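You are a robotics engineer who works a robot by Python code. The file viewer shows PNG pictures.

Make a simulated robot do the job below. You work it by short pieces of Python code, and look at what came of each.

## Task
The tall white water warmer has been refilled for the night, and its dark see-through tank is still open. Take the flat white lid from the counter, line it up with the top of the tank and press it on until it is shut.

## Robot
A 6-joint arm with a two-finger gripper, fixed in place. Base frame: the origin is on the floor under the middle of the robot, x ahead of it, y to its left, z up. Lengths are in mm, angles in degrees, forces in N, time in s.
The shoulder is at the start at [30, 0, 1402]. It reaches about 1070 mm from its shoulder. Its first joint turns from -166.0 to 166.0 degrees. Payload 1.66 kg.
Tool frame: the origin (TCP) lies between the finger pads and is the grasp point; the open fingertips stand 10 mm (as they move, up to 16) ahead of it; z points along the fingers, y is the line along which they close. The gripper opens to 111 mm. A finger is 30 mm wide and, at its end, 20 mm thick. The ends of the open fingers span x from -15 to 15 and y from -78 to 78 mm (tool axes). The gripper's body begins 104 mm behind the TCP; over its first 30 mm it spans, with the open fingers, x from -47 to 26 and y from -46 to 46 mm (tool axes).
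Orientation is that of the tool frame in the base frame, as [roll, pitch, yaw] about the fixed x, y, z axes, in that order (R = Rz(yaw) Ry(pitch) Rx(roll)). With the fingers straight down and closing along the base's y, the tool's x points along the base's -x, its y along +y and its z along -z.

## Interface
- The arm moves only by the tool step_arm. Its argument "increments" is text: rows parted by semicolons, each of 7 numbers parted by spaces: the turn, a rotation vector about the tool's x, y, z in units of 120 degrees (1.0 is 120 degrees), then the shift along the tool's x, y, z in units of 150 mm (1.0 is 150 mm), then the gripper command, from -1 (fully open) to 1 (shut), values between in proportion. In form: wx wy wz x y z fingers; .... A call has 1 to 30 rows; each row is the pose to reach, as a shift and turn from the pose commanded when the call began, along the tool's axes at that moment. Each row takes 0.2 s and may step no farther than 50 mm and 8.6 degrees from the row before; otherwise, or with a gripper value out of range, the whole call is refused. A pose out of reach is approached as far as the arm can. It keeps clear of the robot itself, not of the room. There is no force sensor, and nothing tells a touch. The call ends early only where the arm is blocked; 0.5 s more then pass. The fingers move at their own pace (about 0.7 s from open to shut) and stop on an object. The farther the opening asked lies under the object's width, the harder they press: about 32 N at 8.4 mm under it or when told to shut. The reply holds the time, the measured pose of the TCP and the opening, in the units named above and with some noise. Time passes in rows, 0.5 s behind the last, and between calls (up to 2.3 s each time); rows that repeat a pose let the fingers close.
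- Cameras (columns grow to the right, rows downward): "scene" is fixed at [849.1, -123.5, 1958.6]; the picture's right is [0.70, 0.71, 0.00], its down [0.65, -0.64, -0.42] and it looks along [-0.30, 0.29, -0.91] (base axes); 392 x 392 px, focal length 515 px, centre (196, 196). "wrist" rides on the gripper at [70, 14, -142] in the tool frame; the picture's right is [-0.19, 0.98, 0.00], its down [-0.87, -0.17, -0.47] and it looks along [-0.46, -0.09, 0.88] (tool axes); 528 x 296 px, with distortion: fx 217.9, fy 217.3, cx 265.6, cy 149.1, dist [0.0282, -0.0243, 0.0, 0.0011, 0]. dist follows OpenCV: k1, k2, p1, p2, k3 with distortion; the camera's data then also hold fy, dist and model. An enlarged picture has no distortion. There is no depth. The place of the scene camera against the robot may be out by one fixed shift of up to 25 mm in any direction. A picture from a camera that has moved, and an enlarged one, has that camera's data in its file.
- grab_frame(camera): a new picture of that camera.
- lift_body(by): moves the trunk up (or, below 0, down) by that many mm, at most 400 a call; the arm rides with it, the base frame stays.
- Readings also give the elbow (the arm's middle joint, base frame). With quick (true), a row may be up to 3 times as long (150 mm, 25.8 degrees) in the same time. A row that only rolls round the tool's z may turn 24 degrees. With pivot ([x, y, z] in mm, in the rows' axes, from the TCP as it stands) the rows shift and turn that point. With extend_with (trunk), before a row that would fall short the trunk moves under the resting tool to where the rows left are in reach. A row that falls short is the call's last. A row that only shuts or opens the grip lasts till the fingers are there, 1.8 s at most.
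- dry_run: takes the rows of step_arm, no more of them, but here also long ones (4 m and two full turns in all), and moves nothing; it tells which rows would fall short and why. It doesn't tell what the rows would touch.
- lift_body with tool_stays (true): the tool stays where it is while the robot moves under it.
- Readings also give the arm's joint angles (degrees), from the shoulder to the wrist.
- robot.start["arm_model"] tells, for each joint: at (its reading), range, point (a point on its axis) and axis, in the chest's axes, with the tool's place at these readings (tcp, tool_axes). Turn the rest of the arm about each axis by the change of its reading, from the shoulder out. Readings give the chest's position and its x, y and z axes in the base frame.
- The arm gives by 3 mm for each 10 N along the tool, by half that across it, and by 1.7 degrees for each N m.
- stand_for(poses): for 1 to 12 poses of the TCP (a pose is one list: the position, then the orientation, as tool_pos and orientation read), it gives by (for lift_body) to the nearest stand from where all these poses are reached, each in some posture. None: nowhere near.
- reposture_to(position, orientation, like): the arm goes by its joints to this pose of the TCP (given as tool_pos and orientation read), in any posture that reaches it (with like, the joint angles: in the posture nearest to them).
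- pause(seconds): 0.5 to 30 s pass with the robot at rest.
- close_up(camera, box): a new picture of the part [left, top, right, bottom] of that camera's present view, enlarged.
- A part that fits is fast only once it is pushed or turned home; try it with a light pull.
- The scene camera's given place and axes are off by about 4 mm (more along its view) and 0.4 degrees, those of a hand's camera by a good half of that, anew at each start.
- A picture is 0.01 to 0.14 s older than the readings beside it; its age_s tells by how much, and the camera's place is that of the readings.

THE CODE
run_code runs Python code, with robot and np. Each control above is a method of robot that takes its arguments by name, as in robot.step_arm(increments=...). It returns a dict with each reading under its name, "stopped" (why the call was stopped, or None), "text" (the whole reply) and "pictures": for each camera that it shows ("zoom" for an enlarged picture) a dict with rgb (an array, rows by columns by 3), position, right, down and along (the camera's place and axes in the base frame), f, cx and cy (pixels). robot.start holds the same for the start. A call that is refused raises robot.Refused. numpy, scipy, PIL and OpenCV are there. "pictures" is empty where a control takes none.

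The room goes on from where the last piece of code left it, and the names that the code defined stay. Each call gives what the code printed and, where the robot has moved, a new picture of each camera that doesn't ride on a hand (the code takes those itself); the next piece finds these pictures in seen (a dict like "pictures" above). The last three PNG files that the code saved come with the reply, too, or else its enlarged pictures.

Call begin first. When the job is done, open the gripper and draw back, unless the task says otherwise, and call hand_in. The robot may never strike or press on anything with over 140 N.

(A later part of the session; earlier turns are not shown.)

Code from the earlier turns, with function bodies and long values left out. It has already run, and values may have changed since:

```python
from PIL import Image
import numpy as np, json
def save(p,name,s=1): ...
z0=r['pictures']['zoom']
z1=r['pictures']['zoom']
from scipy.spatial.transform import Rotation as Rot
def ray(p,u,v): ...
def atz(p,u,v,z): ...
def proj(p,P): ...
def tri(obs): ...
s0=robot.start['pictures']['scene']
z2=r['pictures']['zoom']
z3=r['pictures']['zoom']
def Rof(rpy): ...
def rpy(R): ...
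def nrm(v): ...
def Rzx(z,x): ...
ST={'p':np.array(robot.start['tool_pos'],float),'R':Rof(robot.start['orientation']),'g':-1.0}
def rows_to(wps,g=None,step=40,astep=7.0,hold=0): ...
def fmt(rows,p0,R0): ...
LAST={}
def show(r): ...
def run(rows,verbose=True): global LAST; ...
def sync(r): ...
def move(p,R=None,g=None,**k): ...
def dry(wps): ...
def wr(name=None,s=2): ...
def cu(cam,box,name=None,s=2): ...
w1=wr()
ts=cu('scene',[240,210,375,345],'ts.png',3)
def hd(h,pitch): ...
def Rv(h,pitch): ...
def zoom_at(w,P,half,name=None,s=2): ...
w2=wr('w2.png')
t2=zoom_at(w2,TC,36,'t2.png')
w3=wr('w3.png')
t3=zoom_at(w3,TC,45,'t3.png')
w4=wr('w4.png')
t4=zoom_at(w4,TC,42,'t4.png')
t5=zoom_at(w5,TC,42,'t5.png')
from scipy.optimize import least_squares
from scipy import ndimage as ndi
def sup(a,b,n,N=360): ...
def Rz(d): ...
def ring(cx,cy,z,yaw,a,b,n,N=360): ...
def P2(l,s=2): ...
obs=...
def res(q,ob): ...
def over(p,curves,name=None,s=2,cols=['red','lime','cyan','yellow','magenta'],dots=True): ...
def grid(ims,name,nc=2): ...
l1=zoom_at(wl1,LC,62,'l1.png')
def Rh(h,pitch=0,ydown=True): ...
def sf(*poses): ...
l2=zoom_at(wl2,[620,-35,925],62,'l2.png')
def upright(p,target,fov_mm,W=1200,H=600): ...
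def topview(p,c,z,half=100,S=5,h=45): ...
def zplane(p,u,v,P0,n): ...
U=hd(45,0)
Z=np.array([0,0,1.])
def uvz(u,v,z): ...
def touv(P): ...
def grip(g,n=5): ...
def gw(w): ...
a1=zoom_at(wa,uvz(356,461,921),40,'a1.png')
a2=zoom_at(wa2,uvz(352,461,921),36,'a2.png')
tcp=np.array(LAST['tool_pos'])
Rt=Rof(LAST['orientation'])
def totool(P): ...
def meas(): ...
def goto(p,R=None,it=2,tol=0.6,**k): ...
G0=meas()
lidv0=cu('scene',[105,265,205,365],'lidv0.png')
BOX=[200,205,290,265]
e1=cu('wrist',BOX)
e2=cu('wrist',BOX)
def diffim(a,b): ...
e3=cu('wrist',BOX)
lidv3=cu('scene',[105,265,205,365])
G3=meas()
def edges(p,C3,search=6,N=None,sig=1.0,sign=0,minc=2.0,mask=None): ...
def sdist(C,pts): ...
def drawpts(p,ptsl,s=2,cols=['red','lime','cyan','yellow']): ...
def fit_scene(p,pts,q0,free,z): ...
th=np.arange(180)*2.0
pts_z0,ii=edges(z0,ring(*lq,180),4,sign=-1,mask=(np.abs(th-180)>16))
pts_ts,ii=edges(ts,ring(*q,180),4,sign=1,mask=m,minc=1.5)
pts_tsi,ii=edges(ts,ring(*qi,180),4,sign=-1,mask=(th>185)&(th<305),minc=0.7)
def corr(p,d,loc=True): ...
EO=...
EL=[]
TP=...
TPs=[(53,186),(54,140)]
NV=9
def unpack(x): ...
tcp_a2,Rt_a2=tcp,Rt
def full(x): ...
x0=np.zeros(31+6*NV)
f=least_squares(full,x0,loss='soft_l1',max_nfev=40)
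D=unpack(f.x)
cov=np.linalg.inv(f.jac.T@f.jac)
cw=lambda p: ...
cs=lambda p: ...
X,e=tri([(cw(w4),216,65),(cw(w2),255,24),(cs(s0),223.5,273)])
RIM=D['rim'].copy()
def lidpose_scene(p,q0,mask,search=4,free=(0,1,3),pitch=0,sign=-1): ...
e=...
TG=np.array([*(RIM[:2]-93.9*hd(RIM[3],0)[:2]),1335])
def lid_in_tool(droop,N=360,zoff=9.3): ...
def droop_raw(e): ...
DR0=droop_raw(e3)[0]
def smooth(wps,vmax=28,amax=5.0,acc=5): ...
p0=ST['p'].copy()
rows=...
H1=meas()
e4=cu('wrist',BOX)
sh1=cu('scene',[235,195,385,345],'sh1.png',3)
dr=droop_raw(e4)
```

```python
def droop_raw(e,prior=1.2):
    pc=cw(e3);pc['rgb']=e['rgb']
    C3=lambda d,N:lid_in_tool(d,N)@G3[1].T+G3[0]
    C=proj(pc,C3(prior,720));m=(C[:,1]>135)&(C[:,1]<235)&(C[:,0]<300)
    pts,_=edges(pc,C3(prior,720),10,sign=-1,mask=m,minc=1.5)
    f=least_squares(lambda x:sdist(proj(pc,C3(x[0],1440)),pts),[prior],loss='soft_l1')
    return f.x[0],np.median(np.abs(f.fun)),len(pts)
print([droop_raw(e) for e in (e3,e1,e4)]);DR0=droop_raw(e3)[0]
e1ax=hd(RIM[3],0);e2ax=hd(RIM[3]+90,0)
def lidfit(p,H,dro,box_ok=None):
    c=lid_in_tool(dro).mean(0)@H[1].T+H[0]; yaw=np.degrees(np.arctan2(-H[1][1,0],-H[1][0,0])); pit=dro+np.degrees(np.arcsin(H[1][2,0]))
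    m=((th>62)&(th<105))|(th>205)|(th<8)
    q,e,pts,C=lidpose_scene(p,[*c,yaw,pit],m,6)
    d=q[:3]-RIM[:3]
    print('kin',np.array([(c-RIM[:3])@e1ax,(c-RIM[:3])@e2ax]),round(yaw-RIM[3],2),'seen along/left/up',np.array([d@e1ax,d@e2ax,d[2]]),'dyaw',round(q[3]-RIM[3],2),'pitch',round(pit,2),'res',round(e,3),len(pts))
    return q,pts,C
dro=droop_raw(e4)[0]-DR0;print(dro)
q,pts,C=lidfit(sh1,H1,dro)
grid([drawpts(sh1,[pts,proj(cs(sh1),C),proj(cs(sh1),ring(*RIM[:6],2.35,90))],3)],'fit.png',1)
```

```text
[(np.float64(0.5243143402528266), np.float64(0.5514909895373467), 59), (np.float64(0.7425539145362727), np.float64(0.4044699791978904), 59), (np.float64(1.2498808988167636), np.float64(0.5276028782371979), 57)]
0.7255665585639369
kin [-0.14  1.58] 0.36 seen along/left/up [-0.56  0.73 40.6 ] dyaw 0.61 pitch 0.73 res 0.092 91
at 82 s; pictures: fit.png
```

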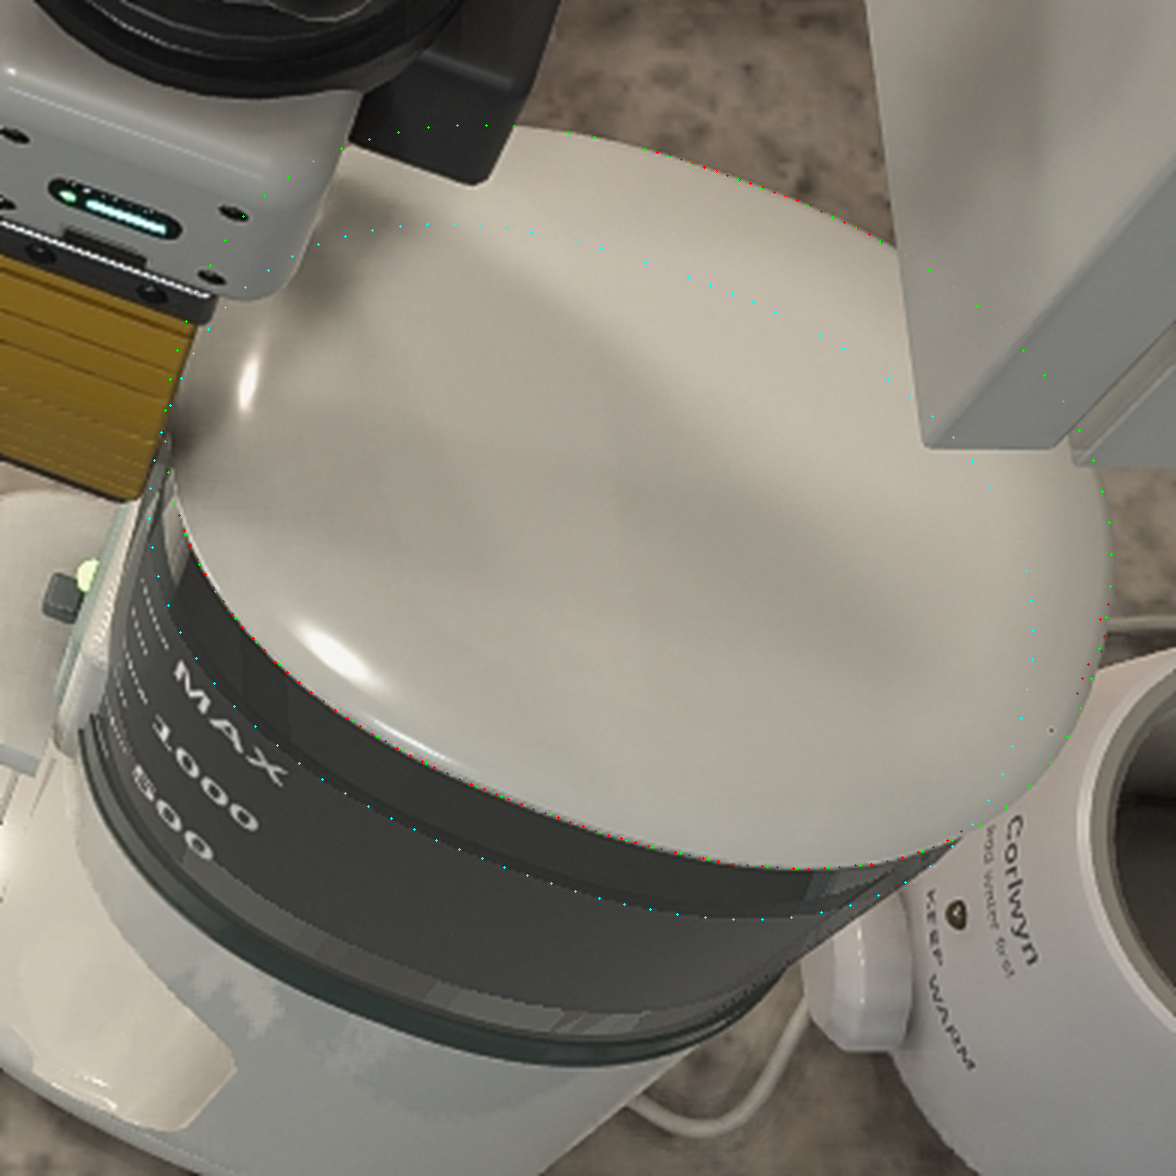

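```python
def adjust(q,up,dpitch,step=6):
    # move the held lid so that its centre is over the rim centre at height up, level
    Hp,HR=meas();c=q[:3]
    dR=Rz(RIM[3]-q[3])@Rot.from_rotvec(-np.radians(dpitch)*e2ax).as_matrix()
    tgt=np.array([RIM[0],RIM[1],RIM[2]+up])
    pn=tgt+dR@(Hp-c)
    return move(ST['p']+(pn-Hp),dR@ST['R'],step=step)
def look(name=None):
    H=meas();e=cu('wrist',BOX);s=cu('scene',[235,195,385,345],name,3)
    d=droop_raw(e,look.prior);look.prior=d[0];dro=d[0]-DR0;print('droop',d)
    q,pts,C=lidfit(s,H,dro);return q,s,e
look.prior=1.4
adjust(q,15.5,1.2)
q,sh2,e5=look('sh2.png')
hz=cu('wrist',[225,110,305,170],'hz.png')
```

```text
t 83.6 pos [716.8, 103.8, 1304.8] rpy [179.9, 0.9, -156.9] w 26.9 J [-8.5, 41.5, 0.0, 82.9, 0.4, 89.2, -14.6] elbow [274.6, 37.5, 1510.6] stopped None
   err [-0.06  1.47  1.87] [-0.03  0.31  0.11]
droop (np.float64(1.401871535874413), np.float64(0.4926842189258779), 57)
kin [1.44 1.08] -0.54 seen along/left/up [ 0.61  0.64 15.46] dyaw -0.52 pitch -0.02 res 0.116 90
at 84 s; pictures: scene, sh2.png, hz.png
```

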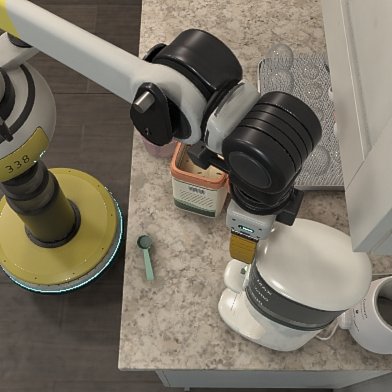

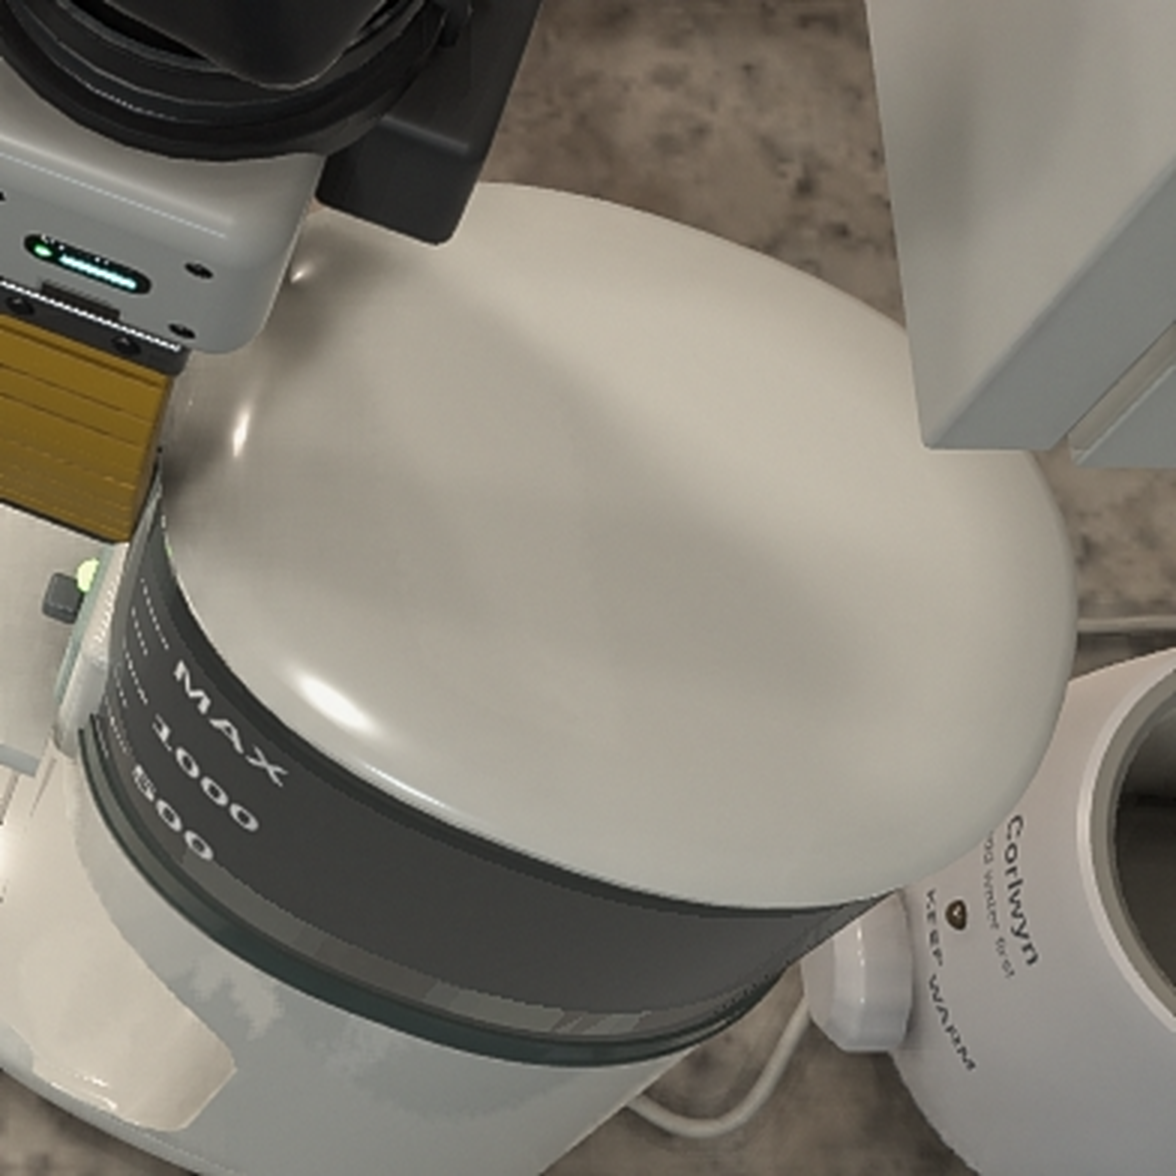

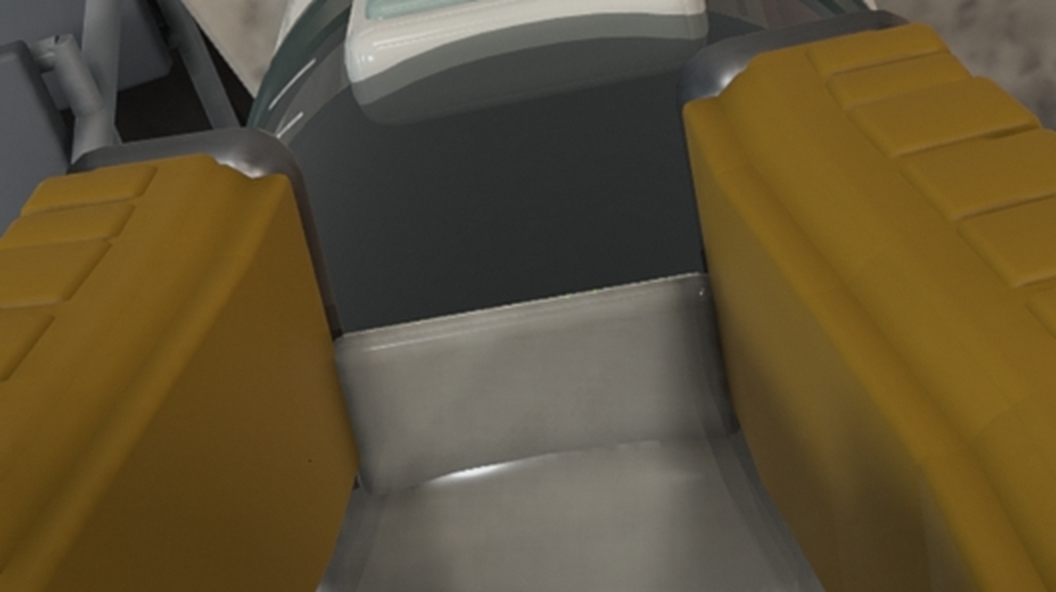

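```python
q2=q.copy();q2[3]=RIM[3]-0.35
adjust(q2,7.0,0.2,step=2.5)
q,sh3,e6=look('sh3.png')
```

```text
t 84.7 pos [716.9, 102.5, 1295.6] rpy [-179.8, 1.3, -156.3] w 26.9 J [-8.4, 40.7, 0.0, 84.9, 0.3, 88.7, -15.2] elbow [269.2, 36.4, 1517.6] stopped None
   err [0.15 1.54 1.45] [-0.23  0.01  0.35]
droop (np.float64(1.5344436094653138), np.float64(0.5136353178296813), 57)
kin [1.08 0.78] 0.06 seen along/left/up [-0.34 -0.03  6.72] dyaw 0.0 pitch -0.29 res 0.11 90
at 85 s; pictures: scene, sh3.png
```

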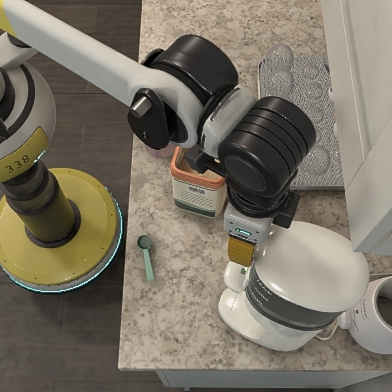

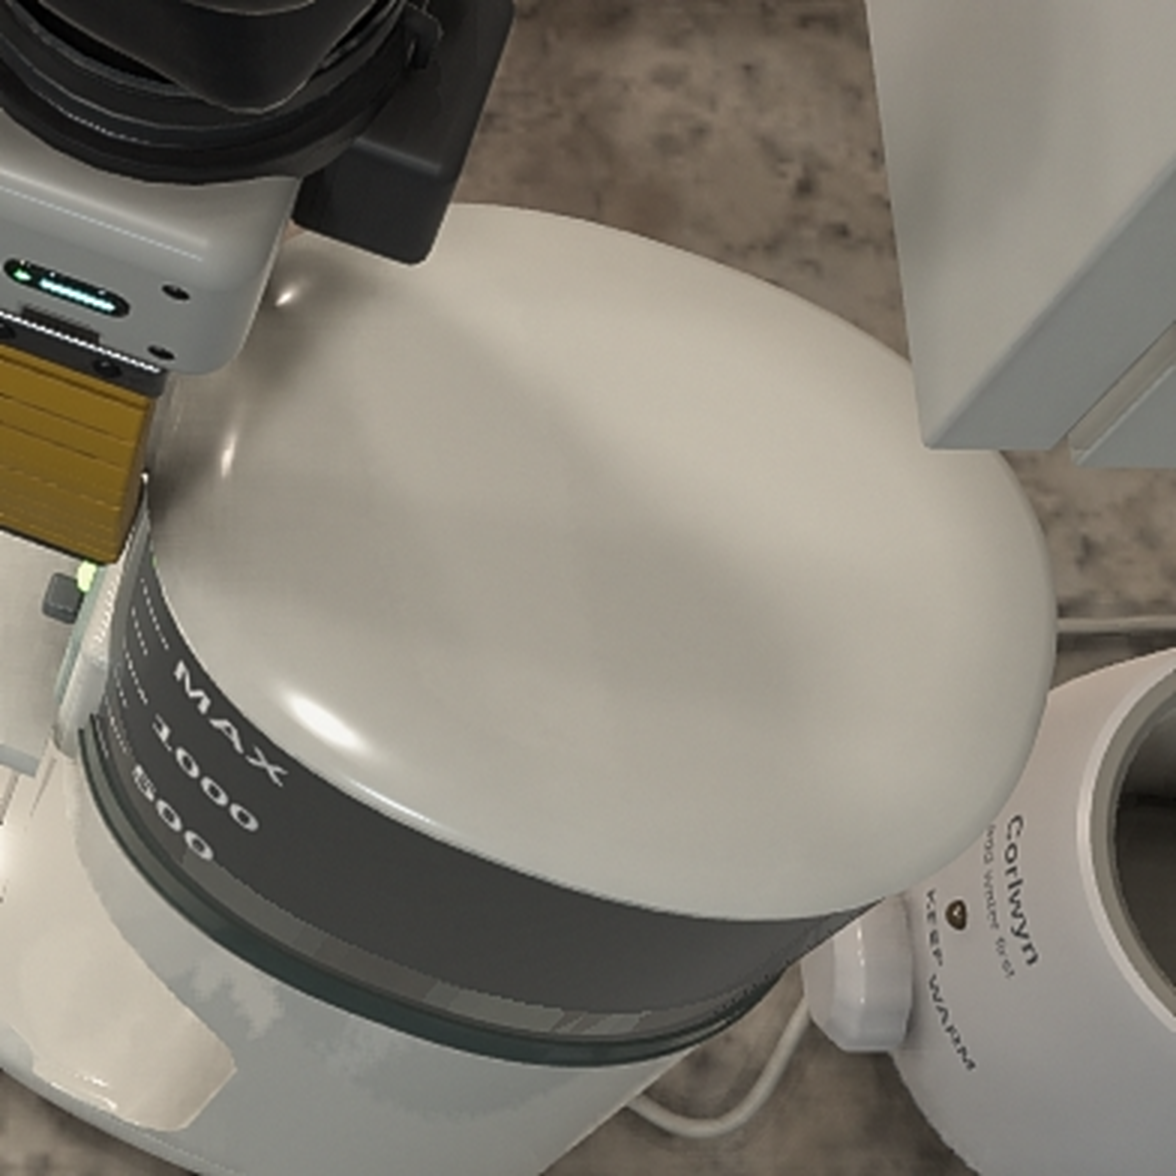

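```python
for i in range(3):
    move(ST['p']+[0,0,-1.5])
    q,sh4,e7=look()
    if look.prior<1.2 or (meas()[0][2]-ST['p'][2])>2.6: break
save(sh4,'sh4.png',3)
```

```text
t 85.2 pos [715.7, 102.6, 1293.9] rpy [-179.8, 1.4, -156.3] w 26.9 J [-8.4, 40.6, 0.0, 85.4, 0.2, 88.7, -15.2] elbow [269.2, 36.4, 1517.6] stopped None
   err [-1.05  1.64  1.25] [-0.19 -0.08  0.35]
droop (np.float64(1.585004109142978), np.float64(0.5499037425713841), 57)
kin [0.03 1.35] 0.06 seen along/left/up [-0.45 -0.15  5.11] dyaw -0.44 pitch -0.34 res 0.129 93
t 85.6 pos [715.9, 102.8, 1293.5] rpy [-179.8, 1.4, -156.3] w 27.3 J [-8.4, 40.7, 0.0, 85.4, 0.3, 88.7, -15.2] elbow [271.0, 40.2, 1516.7] stopped None
   err [-0.85  1.84  2.35] [-0.19 -0.08  0.35]
droop (np.float64(1.6281469042282783), np.float64(0.5450497287292534), 57)
kin [0.3  1.46] 0.06 seen along/left/up [-0.87 -0.12  4.65] dyaw -0.68 pitch -0.3 res 0.138 93
t 86.1 pos [716.9, 102.8, 1293.1] rpy [-179.8, 1.7, -156.3] w 28.1 J [-8.4, 40.5, 0.0, 85.7, 0.3, 88.4, -15.2] elbow [271.4, 37.1, 1514.9] stopped None
   err [0.15 1.84 3.45] [-0.07 -0.36  0.35]
droop (np.float64(1.6227023899627178), np.float64(0.5198607537313285), 58)
kin [1.26 1.06] 0.06 seen along/left/up [0.41 0.11 4.75] dyaw 0.19 pitch -0.6 res 0.065 86
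at 86 s; pictures: scene, sh4.png
```

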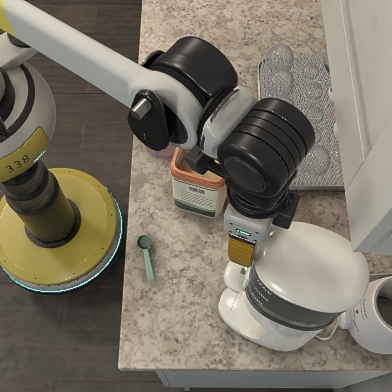

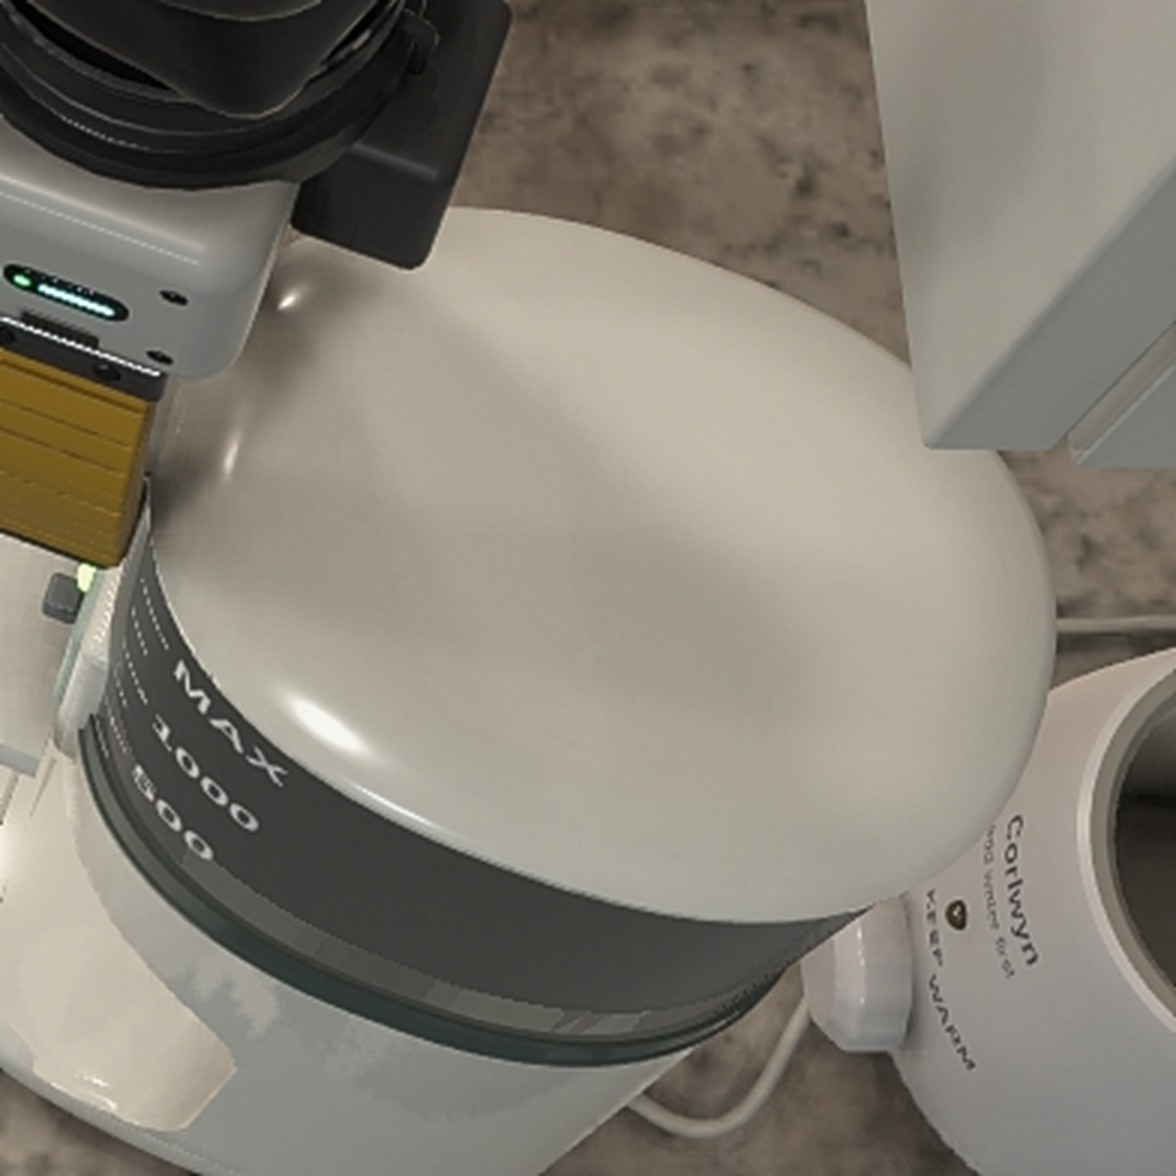

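```python
move(ST['p']+[0,0,1.8])
run([(ST['p'],ST['R'],gw(w)) for w in (22,26,30,34,38,42,46,46)])
move(ST['p']-30*e1ax+[0,0,8],step=8)
SB=[235,195,385,345]
sr1=cu('scene',SB)
move(ST['p']-40*e1ax,step=20,g=-1)
sr1=cu('scene',SB,'sr1.png',3)
q,e,pts,C=lidpose_scene(sr1,[RIM[0],RIM[1],RIM[2]+4,RIM[3],0],((th>62)&(th<160))|(th>205)|(th<8),6);d=q[:3]-RIM[:3];print(d@e1ax,d@e2ax,q[3]-RIM[3],e)
Pv=np.array([*(RIM[:2]-135*e1ax[:2]),1266.])
dry([(ST['p']+[0,0,0],Rv(23.6,45)),(Pv,Rv(23.6,0))])
dry([(ST['p']+[0,0,0],Rv(30,45)),(Pv,Rh(35,0,False))])
print(sf((Pv,Rh(35,0,False))))
```

```text
t 86.4 pos [716.9, 102.8, 1293.6] rpy [-179.9, 1.6, -156.4] w 27.1 J [-8.4, 40.6, 0.0, 85.4, 0.3, 88.6, -15.2] elbow [272.5, 40.4, 1517.3] stopped None
   err [0.15 1.84 2.15] [-0.01 -0.22  0.26]
t 88.8 pos [716.9, 102.8, 1293.1] rpy [179.9, 1.4, -156.4] w 47.2 J [-8.4, 40.7, 0.0, 85.5, 0.3, 88.7, -15.2] elbow [272.5, 40.4, 1517.3] stopped None
   err [0.15 1.84 1.65] [0.09 0.04 0.26]
t 90.0 pos [687.7, 88.9, 1301.3] rpy [-180.0, 1.5, -156.5] w 47.2 J [-7.6, 34.6, 0.0, 88.3, 0.4, 88.6, -15.9] elbow [241.8, 28.7, 1541.7] stopped None
   err [-1.57 -0.03  1.85] [ 0.04 -0.09  0.16]
t 91.2 pos [651.9, 73.8, 1300.6] rpy [-179.9, 1.6, -156.3] w 110.8 J [-6.6, 27.7, 0.0, 92.3, 0.4, 88.4, -17.0] elbow [204.7, 19.6, 1565.0] stopped None
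   err [-0.73  0.91  1.15] [-0.01 -0.22  0.36]
0.11806219565155561 0.1029331599526265 -0.14788851061936725 0.12422849938922362
every row is in reach
every row is in reach
by: 0.0
at 91 s; pictures: scene, sr1.png
```

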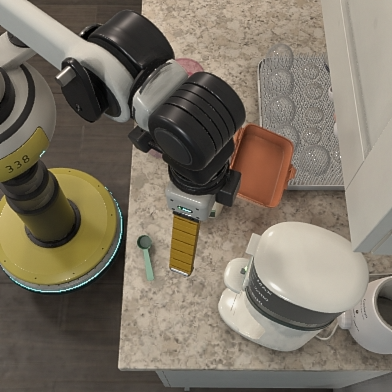

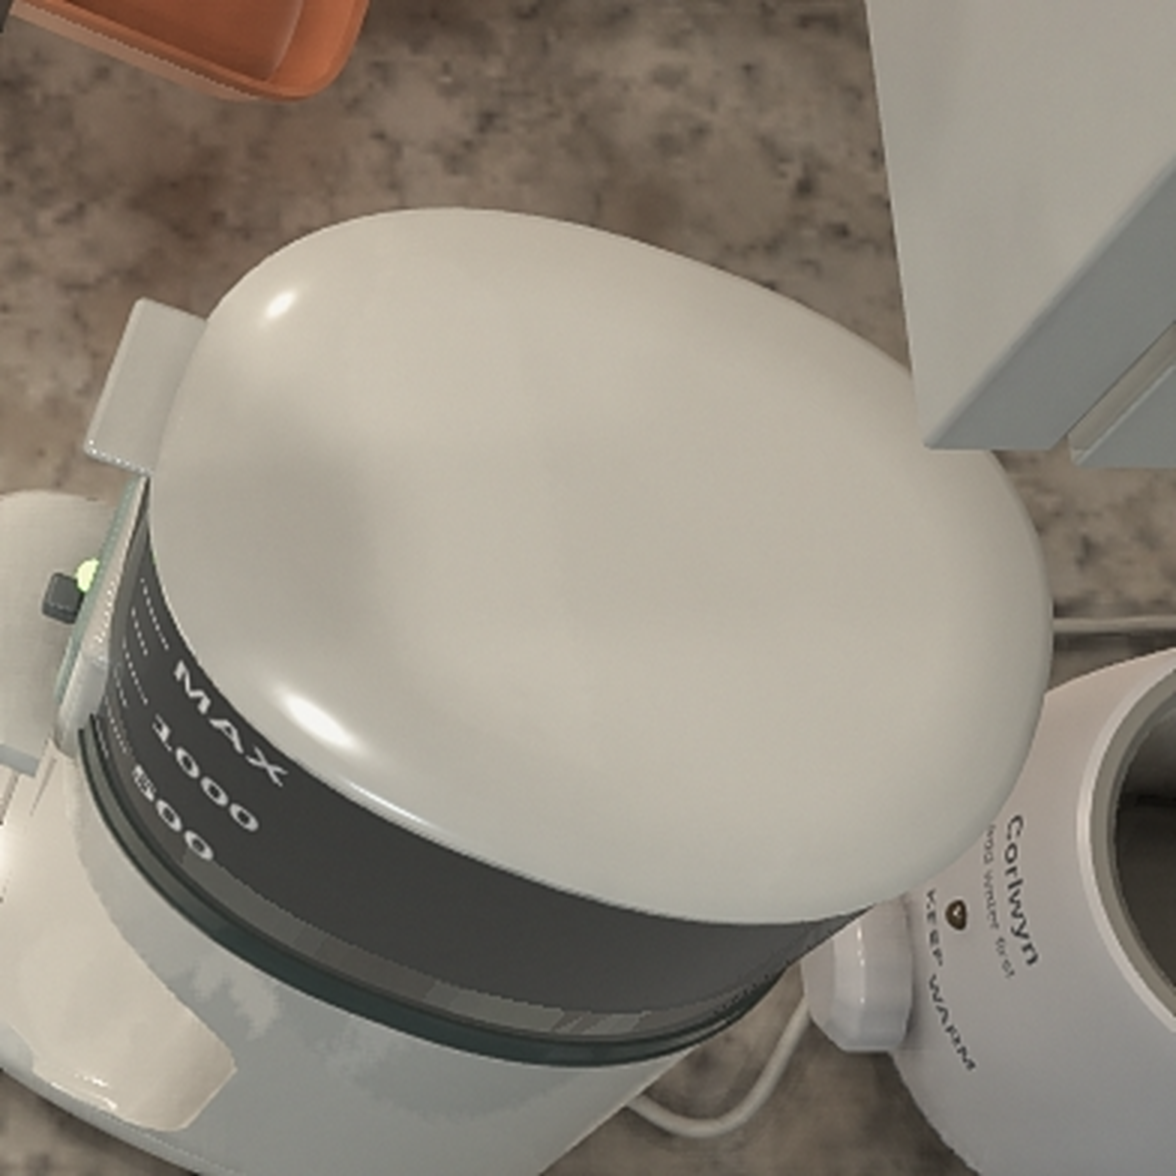

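```python
Pv=np.array([*(RIM[:2]-155*e1ax[:2]),1264.])
run(rows_to([([Pv[0]-10,Pv[1]-5,1300],Rv(32,45)),(Pv,Rh(40,0,False))]))
def seam(name):
    w=wr(); c=np.array([RIM[0],RIM[1],RIM[2]+2]); o=np.array(w['position'])
    a=nrm(c-o);rt=nrm(np.cross(a,Z))
    zs=[zoom_at(w,c,66)]+[zoom_at(w,c+rt*k-a*(50 if k==0 else 0),26) for k in (-52,0,52)]
    ims=[Image.fromarray(upright(zs[0],c,190,1500,330)['rgb'])]
    row=Image.new('RGB',(1500,400))
    for i,(z_,k) in enumerate(zip(zs[1:],(-52,0,52))): row.paste(Image.fromarray(upright(z_,c+rt*k-a*(50 if k==0 else 0),58 if k else 45,500,400)['rgb']),(500*i,0))
    G=Image.new('RGB',(1500,730));G.paste(ims[0],(0,0));G.paste(row,(0,330));G.save(name);print('cam',o)
    return zs
zs1=seam('seam1.png')
```

```text
t 95.8 pos [660.9, 79.2, 1265.5] rpy [90.1, -0.3, 130.1] w 110.8 J [10.5, 27.5, 0.0, 149.7, 89.8, 50.5, 0.4] elbow [200.0, -32.2, 1563.5] stopped None
   err [0.24 1.76 1.5 ] [0.17 0.27 0.1 ]
cam [ 507.7   42.1 1279.7]
at 96 s; pictures: scene, seam1.png
```

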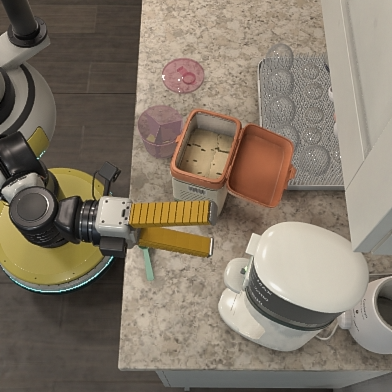

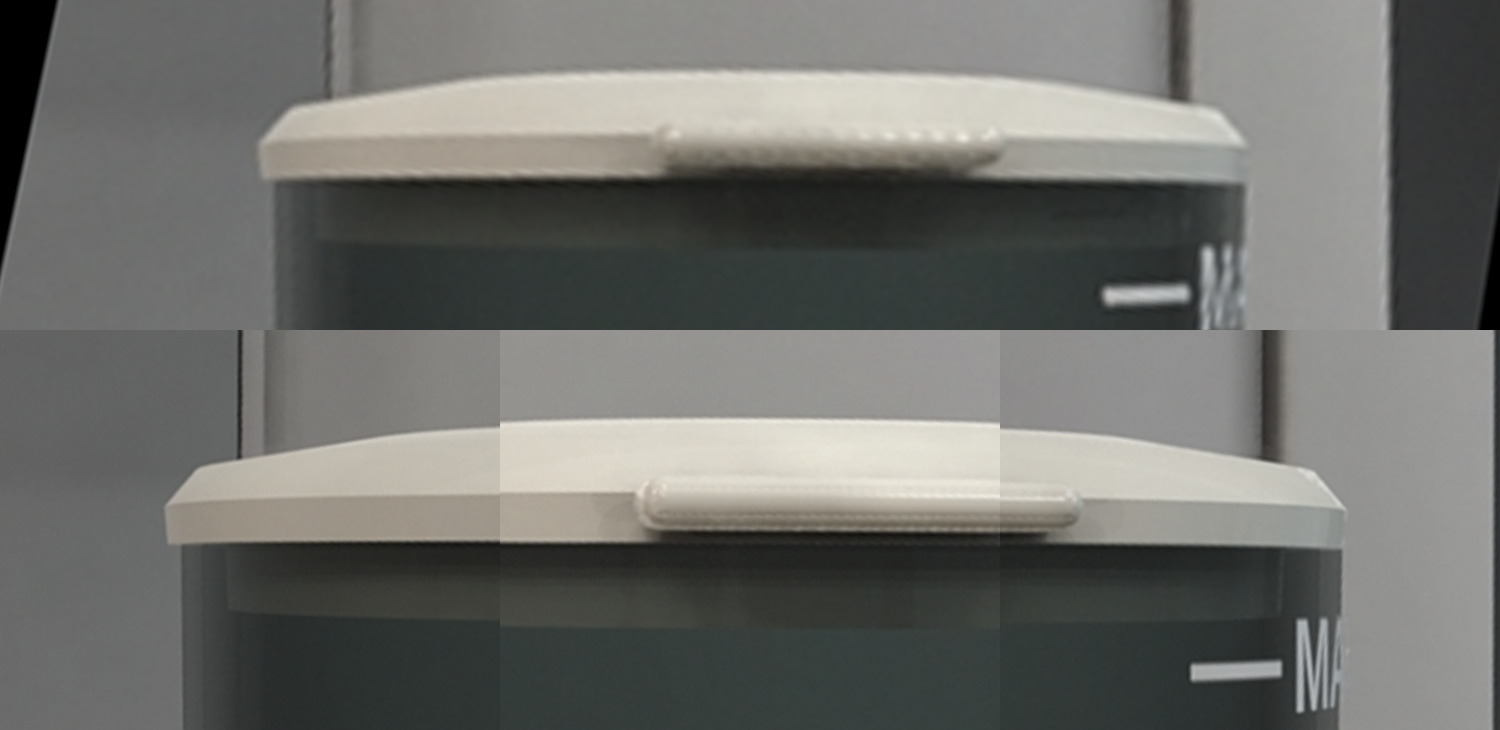

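```python
RP=Rv(35,55)
tipT=np.array([13.5,0,12.5])
def tcp_for(c,R): return np.array(c)-R@tipT
LT=np.array([RIM[0],RIM[1],RIM[2]+12.0])
pre=tcp_for(LT+[0,0,25],RP)
wps=[([Pv[0]-10,Pv[1]-5,1345],Rv(35,45)),([Pv[0]+10,Pv[1]+5,1350],RP)]
dry(wps+[(pre,RP),(pre-[0,0,35],RP)])
run(rows_to(wps))
grip(1.0,3)
run(smooth([(pre+[0,0,10],RP),(pre,RP)],vmax=25))
wp=wr('wp.png'); sp=cu('scene',[215,175,385,345],'sp.png',2)
```

```text
every row is in reach
t 99.5 pos [669.9, 83.4, 1353.2] rpy [-179.8, 35.0, -144.8] w 110.8 J [-0.1, 12.3, 0.0, 96.6, 21.8, 61.9, -40.6] elbow [108.5, 2.3, 1598.5] stopped None
   err [-0.76  0.96  3.2 ] [-0.13 -0.09  0.09]
t 101.5 pos [669.7, 83.8, 1353.1] rpy [-179.8, 35.0, -144.8] w 0.1 J [-0.1, 12.3, 0.0, 96.7, 21.8, 61.9, -40.6] elbow [109.2, -1.4, 1597.8] stopped None
   err [-0.96  1.36  3.1 ] [-0.13 -0.09  0.09]
t 104.1 pos [805.4, 143.3, 1335.8] rpy [-179.7, 35.1, -144.8] w 0.1 J [-5.3, 35.1, 0.0, 89.6, 19.2, 60.0, -35.0] elbow [245.1, 20.6, 1537.0] stopped None
   err [-0.44  1.49  0.58] [-0.14 -0.22  0.03]
at 104 s; pictures: scene, wp.png, sp.png
```

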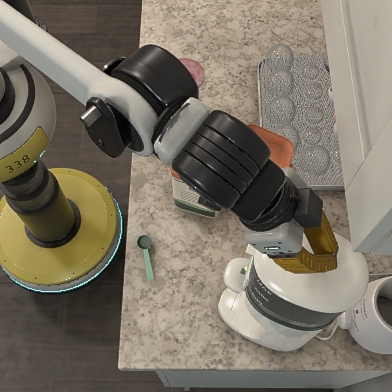

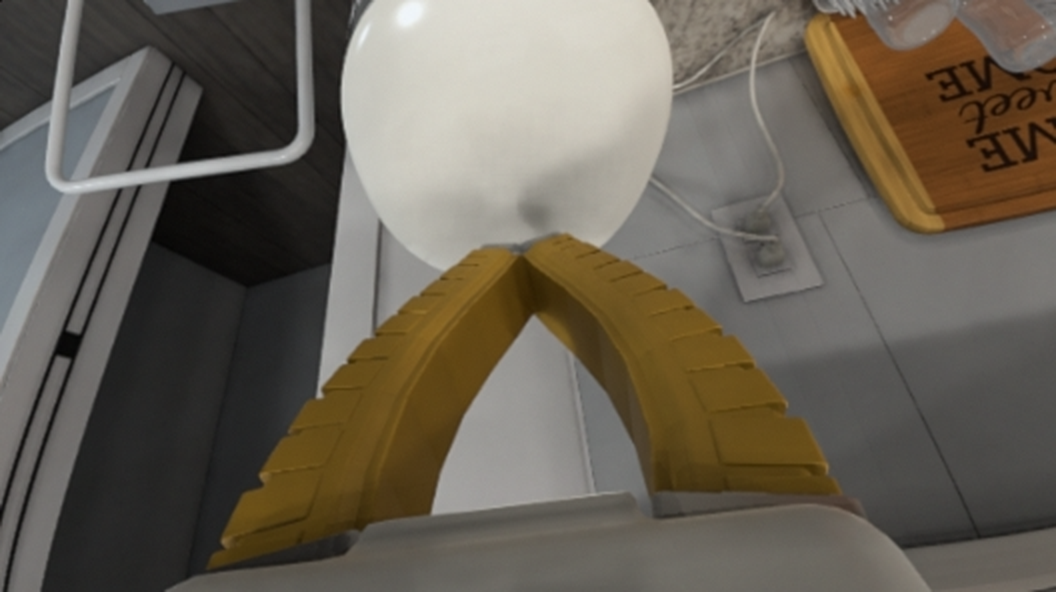

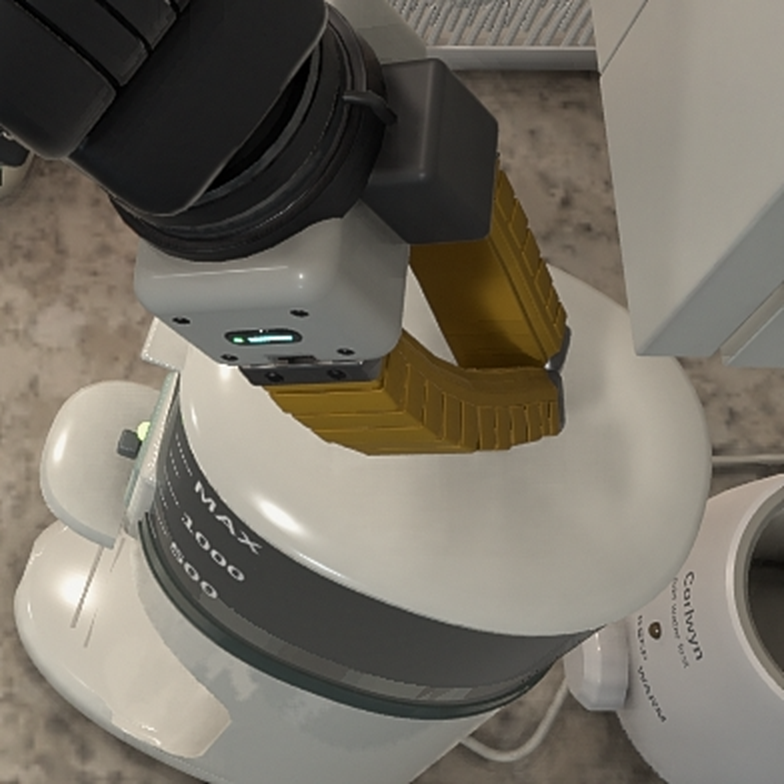

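```python
def press(c,R,pitch,head,Fmax=35,start=5):
    p0=tcp_for(np.array(c)+[0,0,start],R)
    move(p0,R,step=6,hold=1,verbose=False)
    off=meas()[0]-ST['p'];print('free offset',off)
    s_,c_=np.sin(np.radians(pitch)),np.cos(np.radians(pitch));cv=.3*s_*s_+.15*c_*c_;fw=.15*s_*c_/cv
    F=0;n=0;log=[]
    while F<Fmax and n<14:
        move(ST['p']+[0,0,-1.5]+(hd(head,0)*1.5*fw if F>3 else 0),verbose=False);n+=1
        e=meas()[0]-ST['p']-off;Rm=meas()[1];et=e@Rm
        Fv=Rm@(et/[.15,.15,.3]);F=Fv[2];log.append(ST['p'].copy())
        print('cmd z %.1f meas z %.1f'%(ST['p'][2],meas()[0][2]),'F',Fv.round(0),'w',LAST['width'],LAST['orientation'],LAST['stopped'])
        if LAST['stopped']:break
    return p0
pp=press(LT,RP,55,35,33)
robot.pause(seconds=0.8)
sp2=cu('scene',[215,175,385,345],'sp2.png',2)
move(pp+[0,0,8],step=4)
sp3=cu('scene',[215,175,385,345])
grid([diffim(sp,sp2).resize((784,784)),diffim(sp,sp3).resize((784,784))],'d.png')
```

```text
free offset [-1.64  1.29  0.58]
cmd z 1313.7 meas z 1314.3 F [ 6. -6.  0.] w 0.1 [-179.7, 35.1, -144.8] None
cmd z 1312.2 meas z 1311.9 F [11. -6. -2.] w 0.1 [-179.7, 35.1, -144.8] None
cmd z 1310.7 meas z 1311.1 F [ 6. -8. -1.] w 0.1 [-179.7, 35.1, -144.8] None
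cmd z 1309.2 meas z 1309.2 F [ 5. -4. -2.] w 0.1 [-179.7, 35.1, -144.8] None
cmd z 1307.7 meas z 1308.9 F [ 8. -4.  4.] w 0.1 [-179.8, 35.1, -144.8] None
cmd z 1306.2 meas z 1309.9 F [13. -7. 14.] w 0.1 [-179.8, 35.2, -144.7] None
cmd z 1304.7 meas z 1309.8 F [14. -7. 20.] w 0.1 [-179.9, 35.1, -144.8] None
cmd z 1303.2 meas z 1309.5 F [14. -6. 25.] w 0.1 [-179.8, 35.2, -144.8] None
cmd z 1301.7 meas z 1309.5 F [14. -6. 31.] w 0.1 [-179.9, 35.1, -144.8] None
cmd z 1300.2 meas z 1308.3 F [ 9. -3. 31.] w 0.1 [-179.8, 35.2, -144.8] None
cmd z 1298.7 meas z 1308.1 F [ 8. -3. 37.] w 0.1 [-179.8, 35.2, -144.8] None
t 112.9 pos [804.7, 142.1, 1324.4] rpy [-179.9, 35.0, -144.8] w 0.1 J [-5.2, 35.0, 0.0, 91.5, 19.2, 60.1, -35.1] elbow [245.7, 21.4, 1537.2] stopped None
   err [-1.14  0.29  1.18] [-0.07 -0.05  0.14]
at 113 s; pictures: scene, sp2.png, d.png
```

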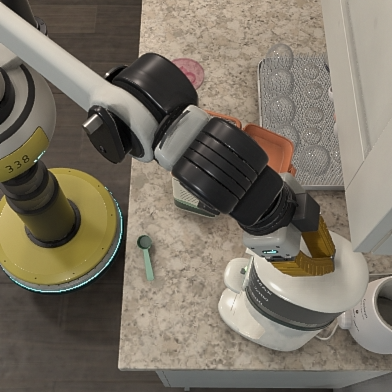

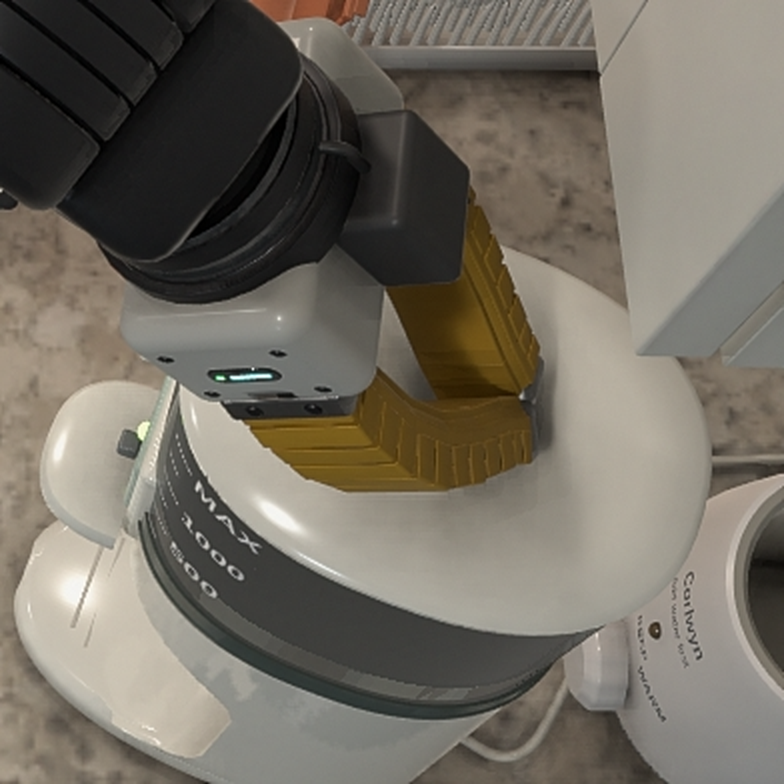

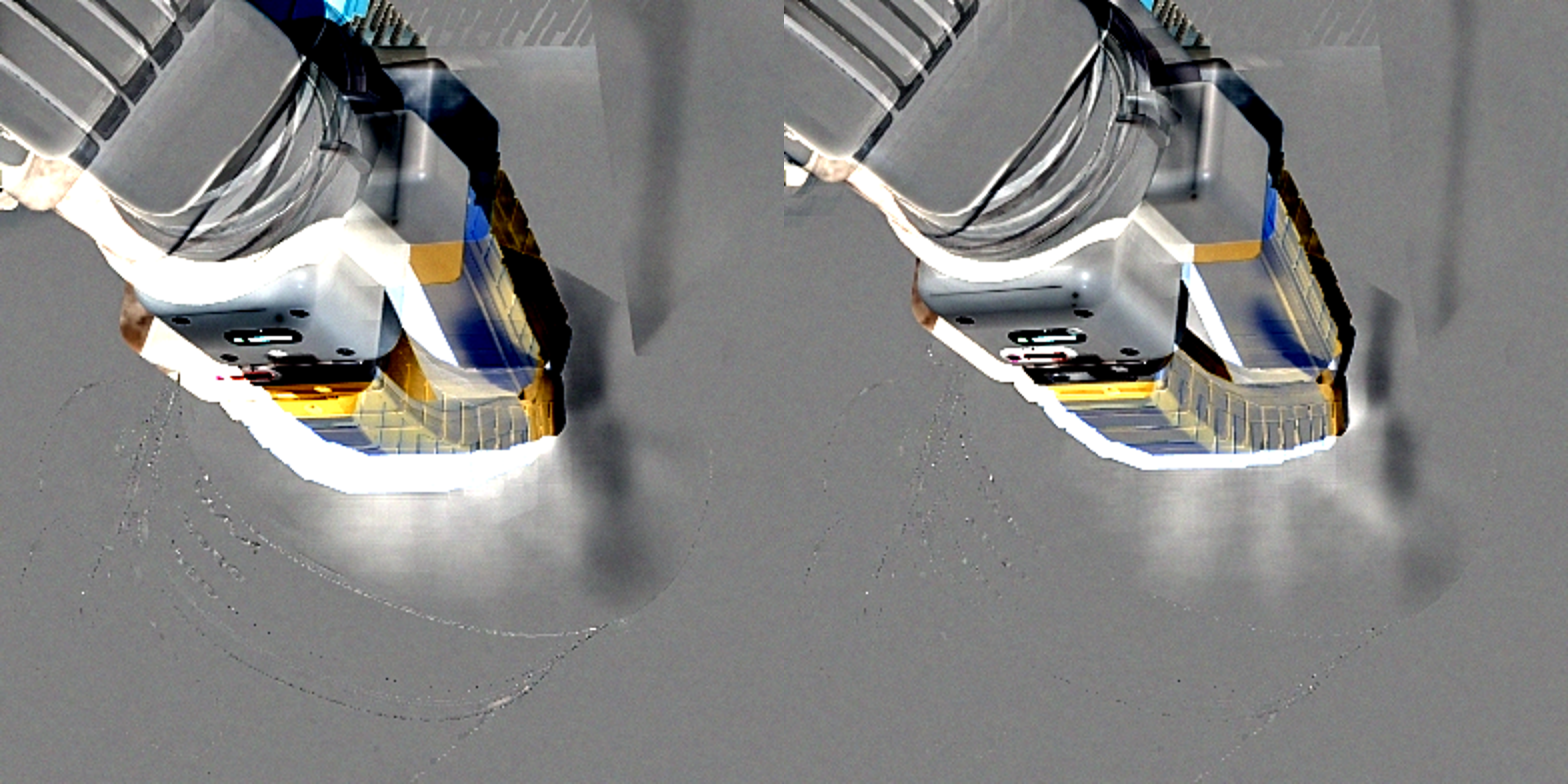

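```python
Pq=np.array([*(RIM[:2]-150*e1ax[:2]),1350.])
run(smooth([(ST['p']+[0,0,20],RP),(Pq,RP)],vmax=30))
RL=Rh(RIM[3],0,False)
Pl=np.array([*(RIM[:2]-125*e1ax[:2]),1287.])
wps=[(Pq-[0,0,10],Rh(35,20,False)),(Pq-[0,0,50],Rh(30,0,False)),(Pl,RL)]
dry(wps)
run(rows_to(wps,g=gw(26)))
goto(Pl,RL,it=1)
wq=wr('wq.png');qz=zoom_at(wq,np.array([*(RIM[:2]-85*e1ax[:2]),1283.]),35,'qz.png')
```

```text
t 115.5 pos [665.3, 78.5, 1353.7] rpy [-179.9, 35.2, -144.8] w 0.1 J [0.4, 11.4, 0.0, 96.9, 22.1, 62.0, -41.1] elbow [103.3, -4.0, 1600.0] stopped None
   err [ 0.06 -0.94  3.7 ] [ 0.05 -0.21  0.14]
every row is in reach
t 120.1 pos [688.2, 91.6, 1288.4] rpy [90.1, 0.1, 113.7] w 26.8 J [1.2, 22.2, 0.0, 147.2, 90.0, 25.0, -0.1] elbow [173.1, -0.7, 1579.0] stopped None
   err [0.06 2.14 1.4 ] [-0.13  0.05  0.06]
t 121.9 pos [687.3, 90.9, 1285.4] rpy [90.1, 0.1, 113.7] w 26.8 J [1.2, 22.4, 0.0, 147.5, 90.0, 24.9, -0.2] elbow [173.0, -3.8, 1577.7] stopped None
   uv [ 550.27  421.72 1285.4 ] cmd-meas [-0.57 -2.21 -0.1 ]
at 122 s; pictures: scene, wq.png, qz.png
```

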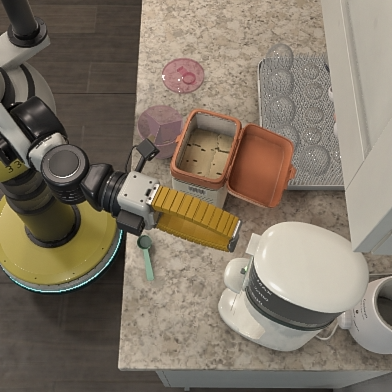

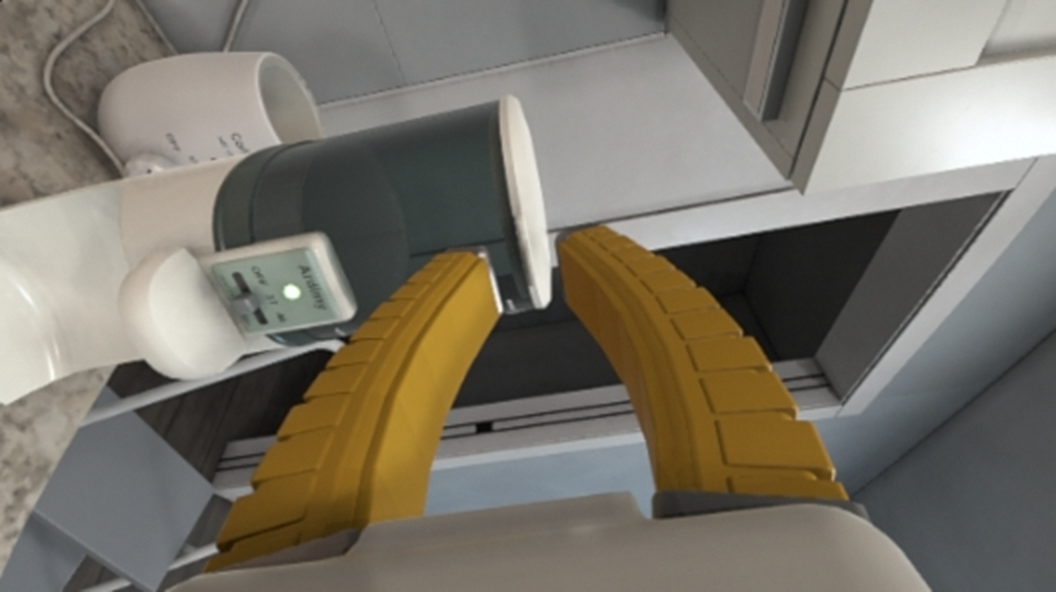

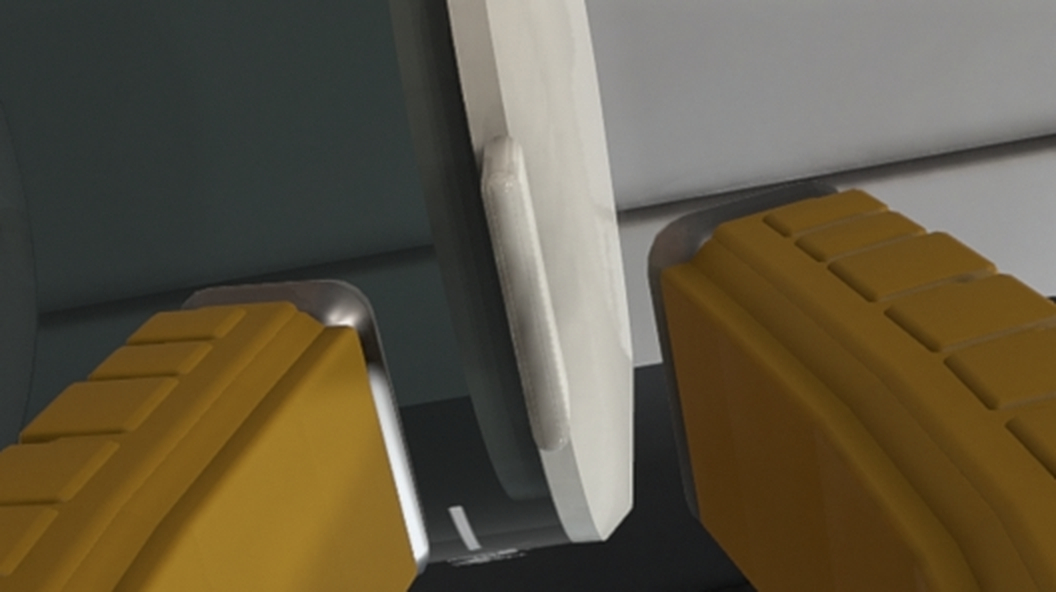

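```python
move(ST['p']+27.5*e1ax,step=7)
print('from centre',(meas()[0][:2]-RIM[:2])@e1ax[:2])
QB=[215,100,305,165]
qs_=[cu('wrist',QB)]
move(ST['p']+[0,0,6],step=3)
qs_.append(cu('wrist',QB)); sq0=cu('scene',[235,215,345,325])
grid([Image.fromarray(a['rgb']).resize((1056,592),Image.LANCZOS) for a in qs_],'q.png',1);save(sq0,'sq0.png')
```

```text
t 123.0 pos [713.5, 101.3, 1286.3] rpy [90.1, 0.1, 113.7] w 26.8 J [-0.1, 25.1, 0.0, 145.6, 90.0, 23.6, -0.2] elbow [189.5, -0.9, 1571.4] stopped None
   err [1.58 1.58 1.  ] [-0.13  0.05  0.06]
from centre -97.02536302251453
t 123.7 pos [713.2, 100.9, 1292.9] rpy [90.2, 0.1, 113.7] w 26.8 J [0.0, 24.0, 0.0, 144.3, 89.8, 23.7, 0.0] elbow [181.6, -1.8, 1574.5] stopped None
   err [1.28 1.18 1.6 ] [-0.17  0.14  0.06]
at 124 s; pictures: scene, q.png, sq0.png
```

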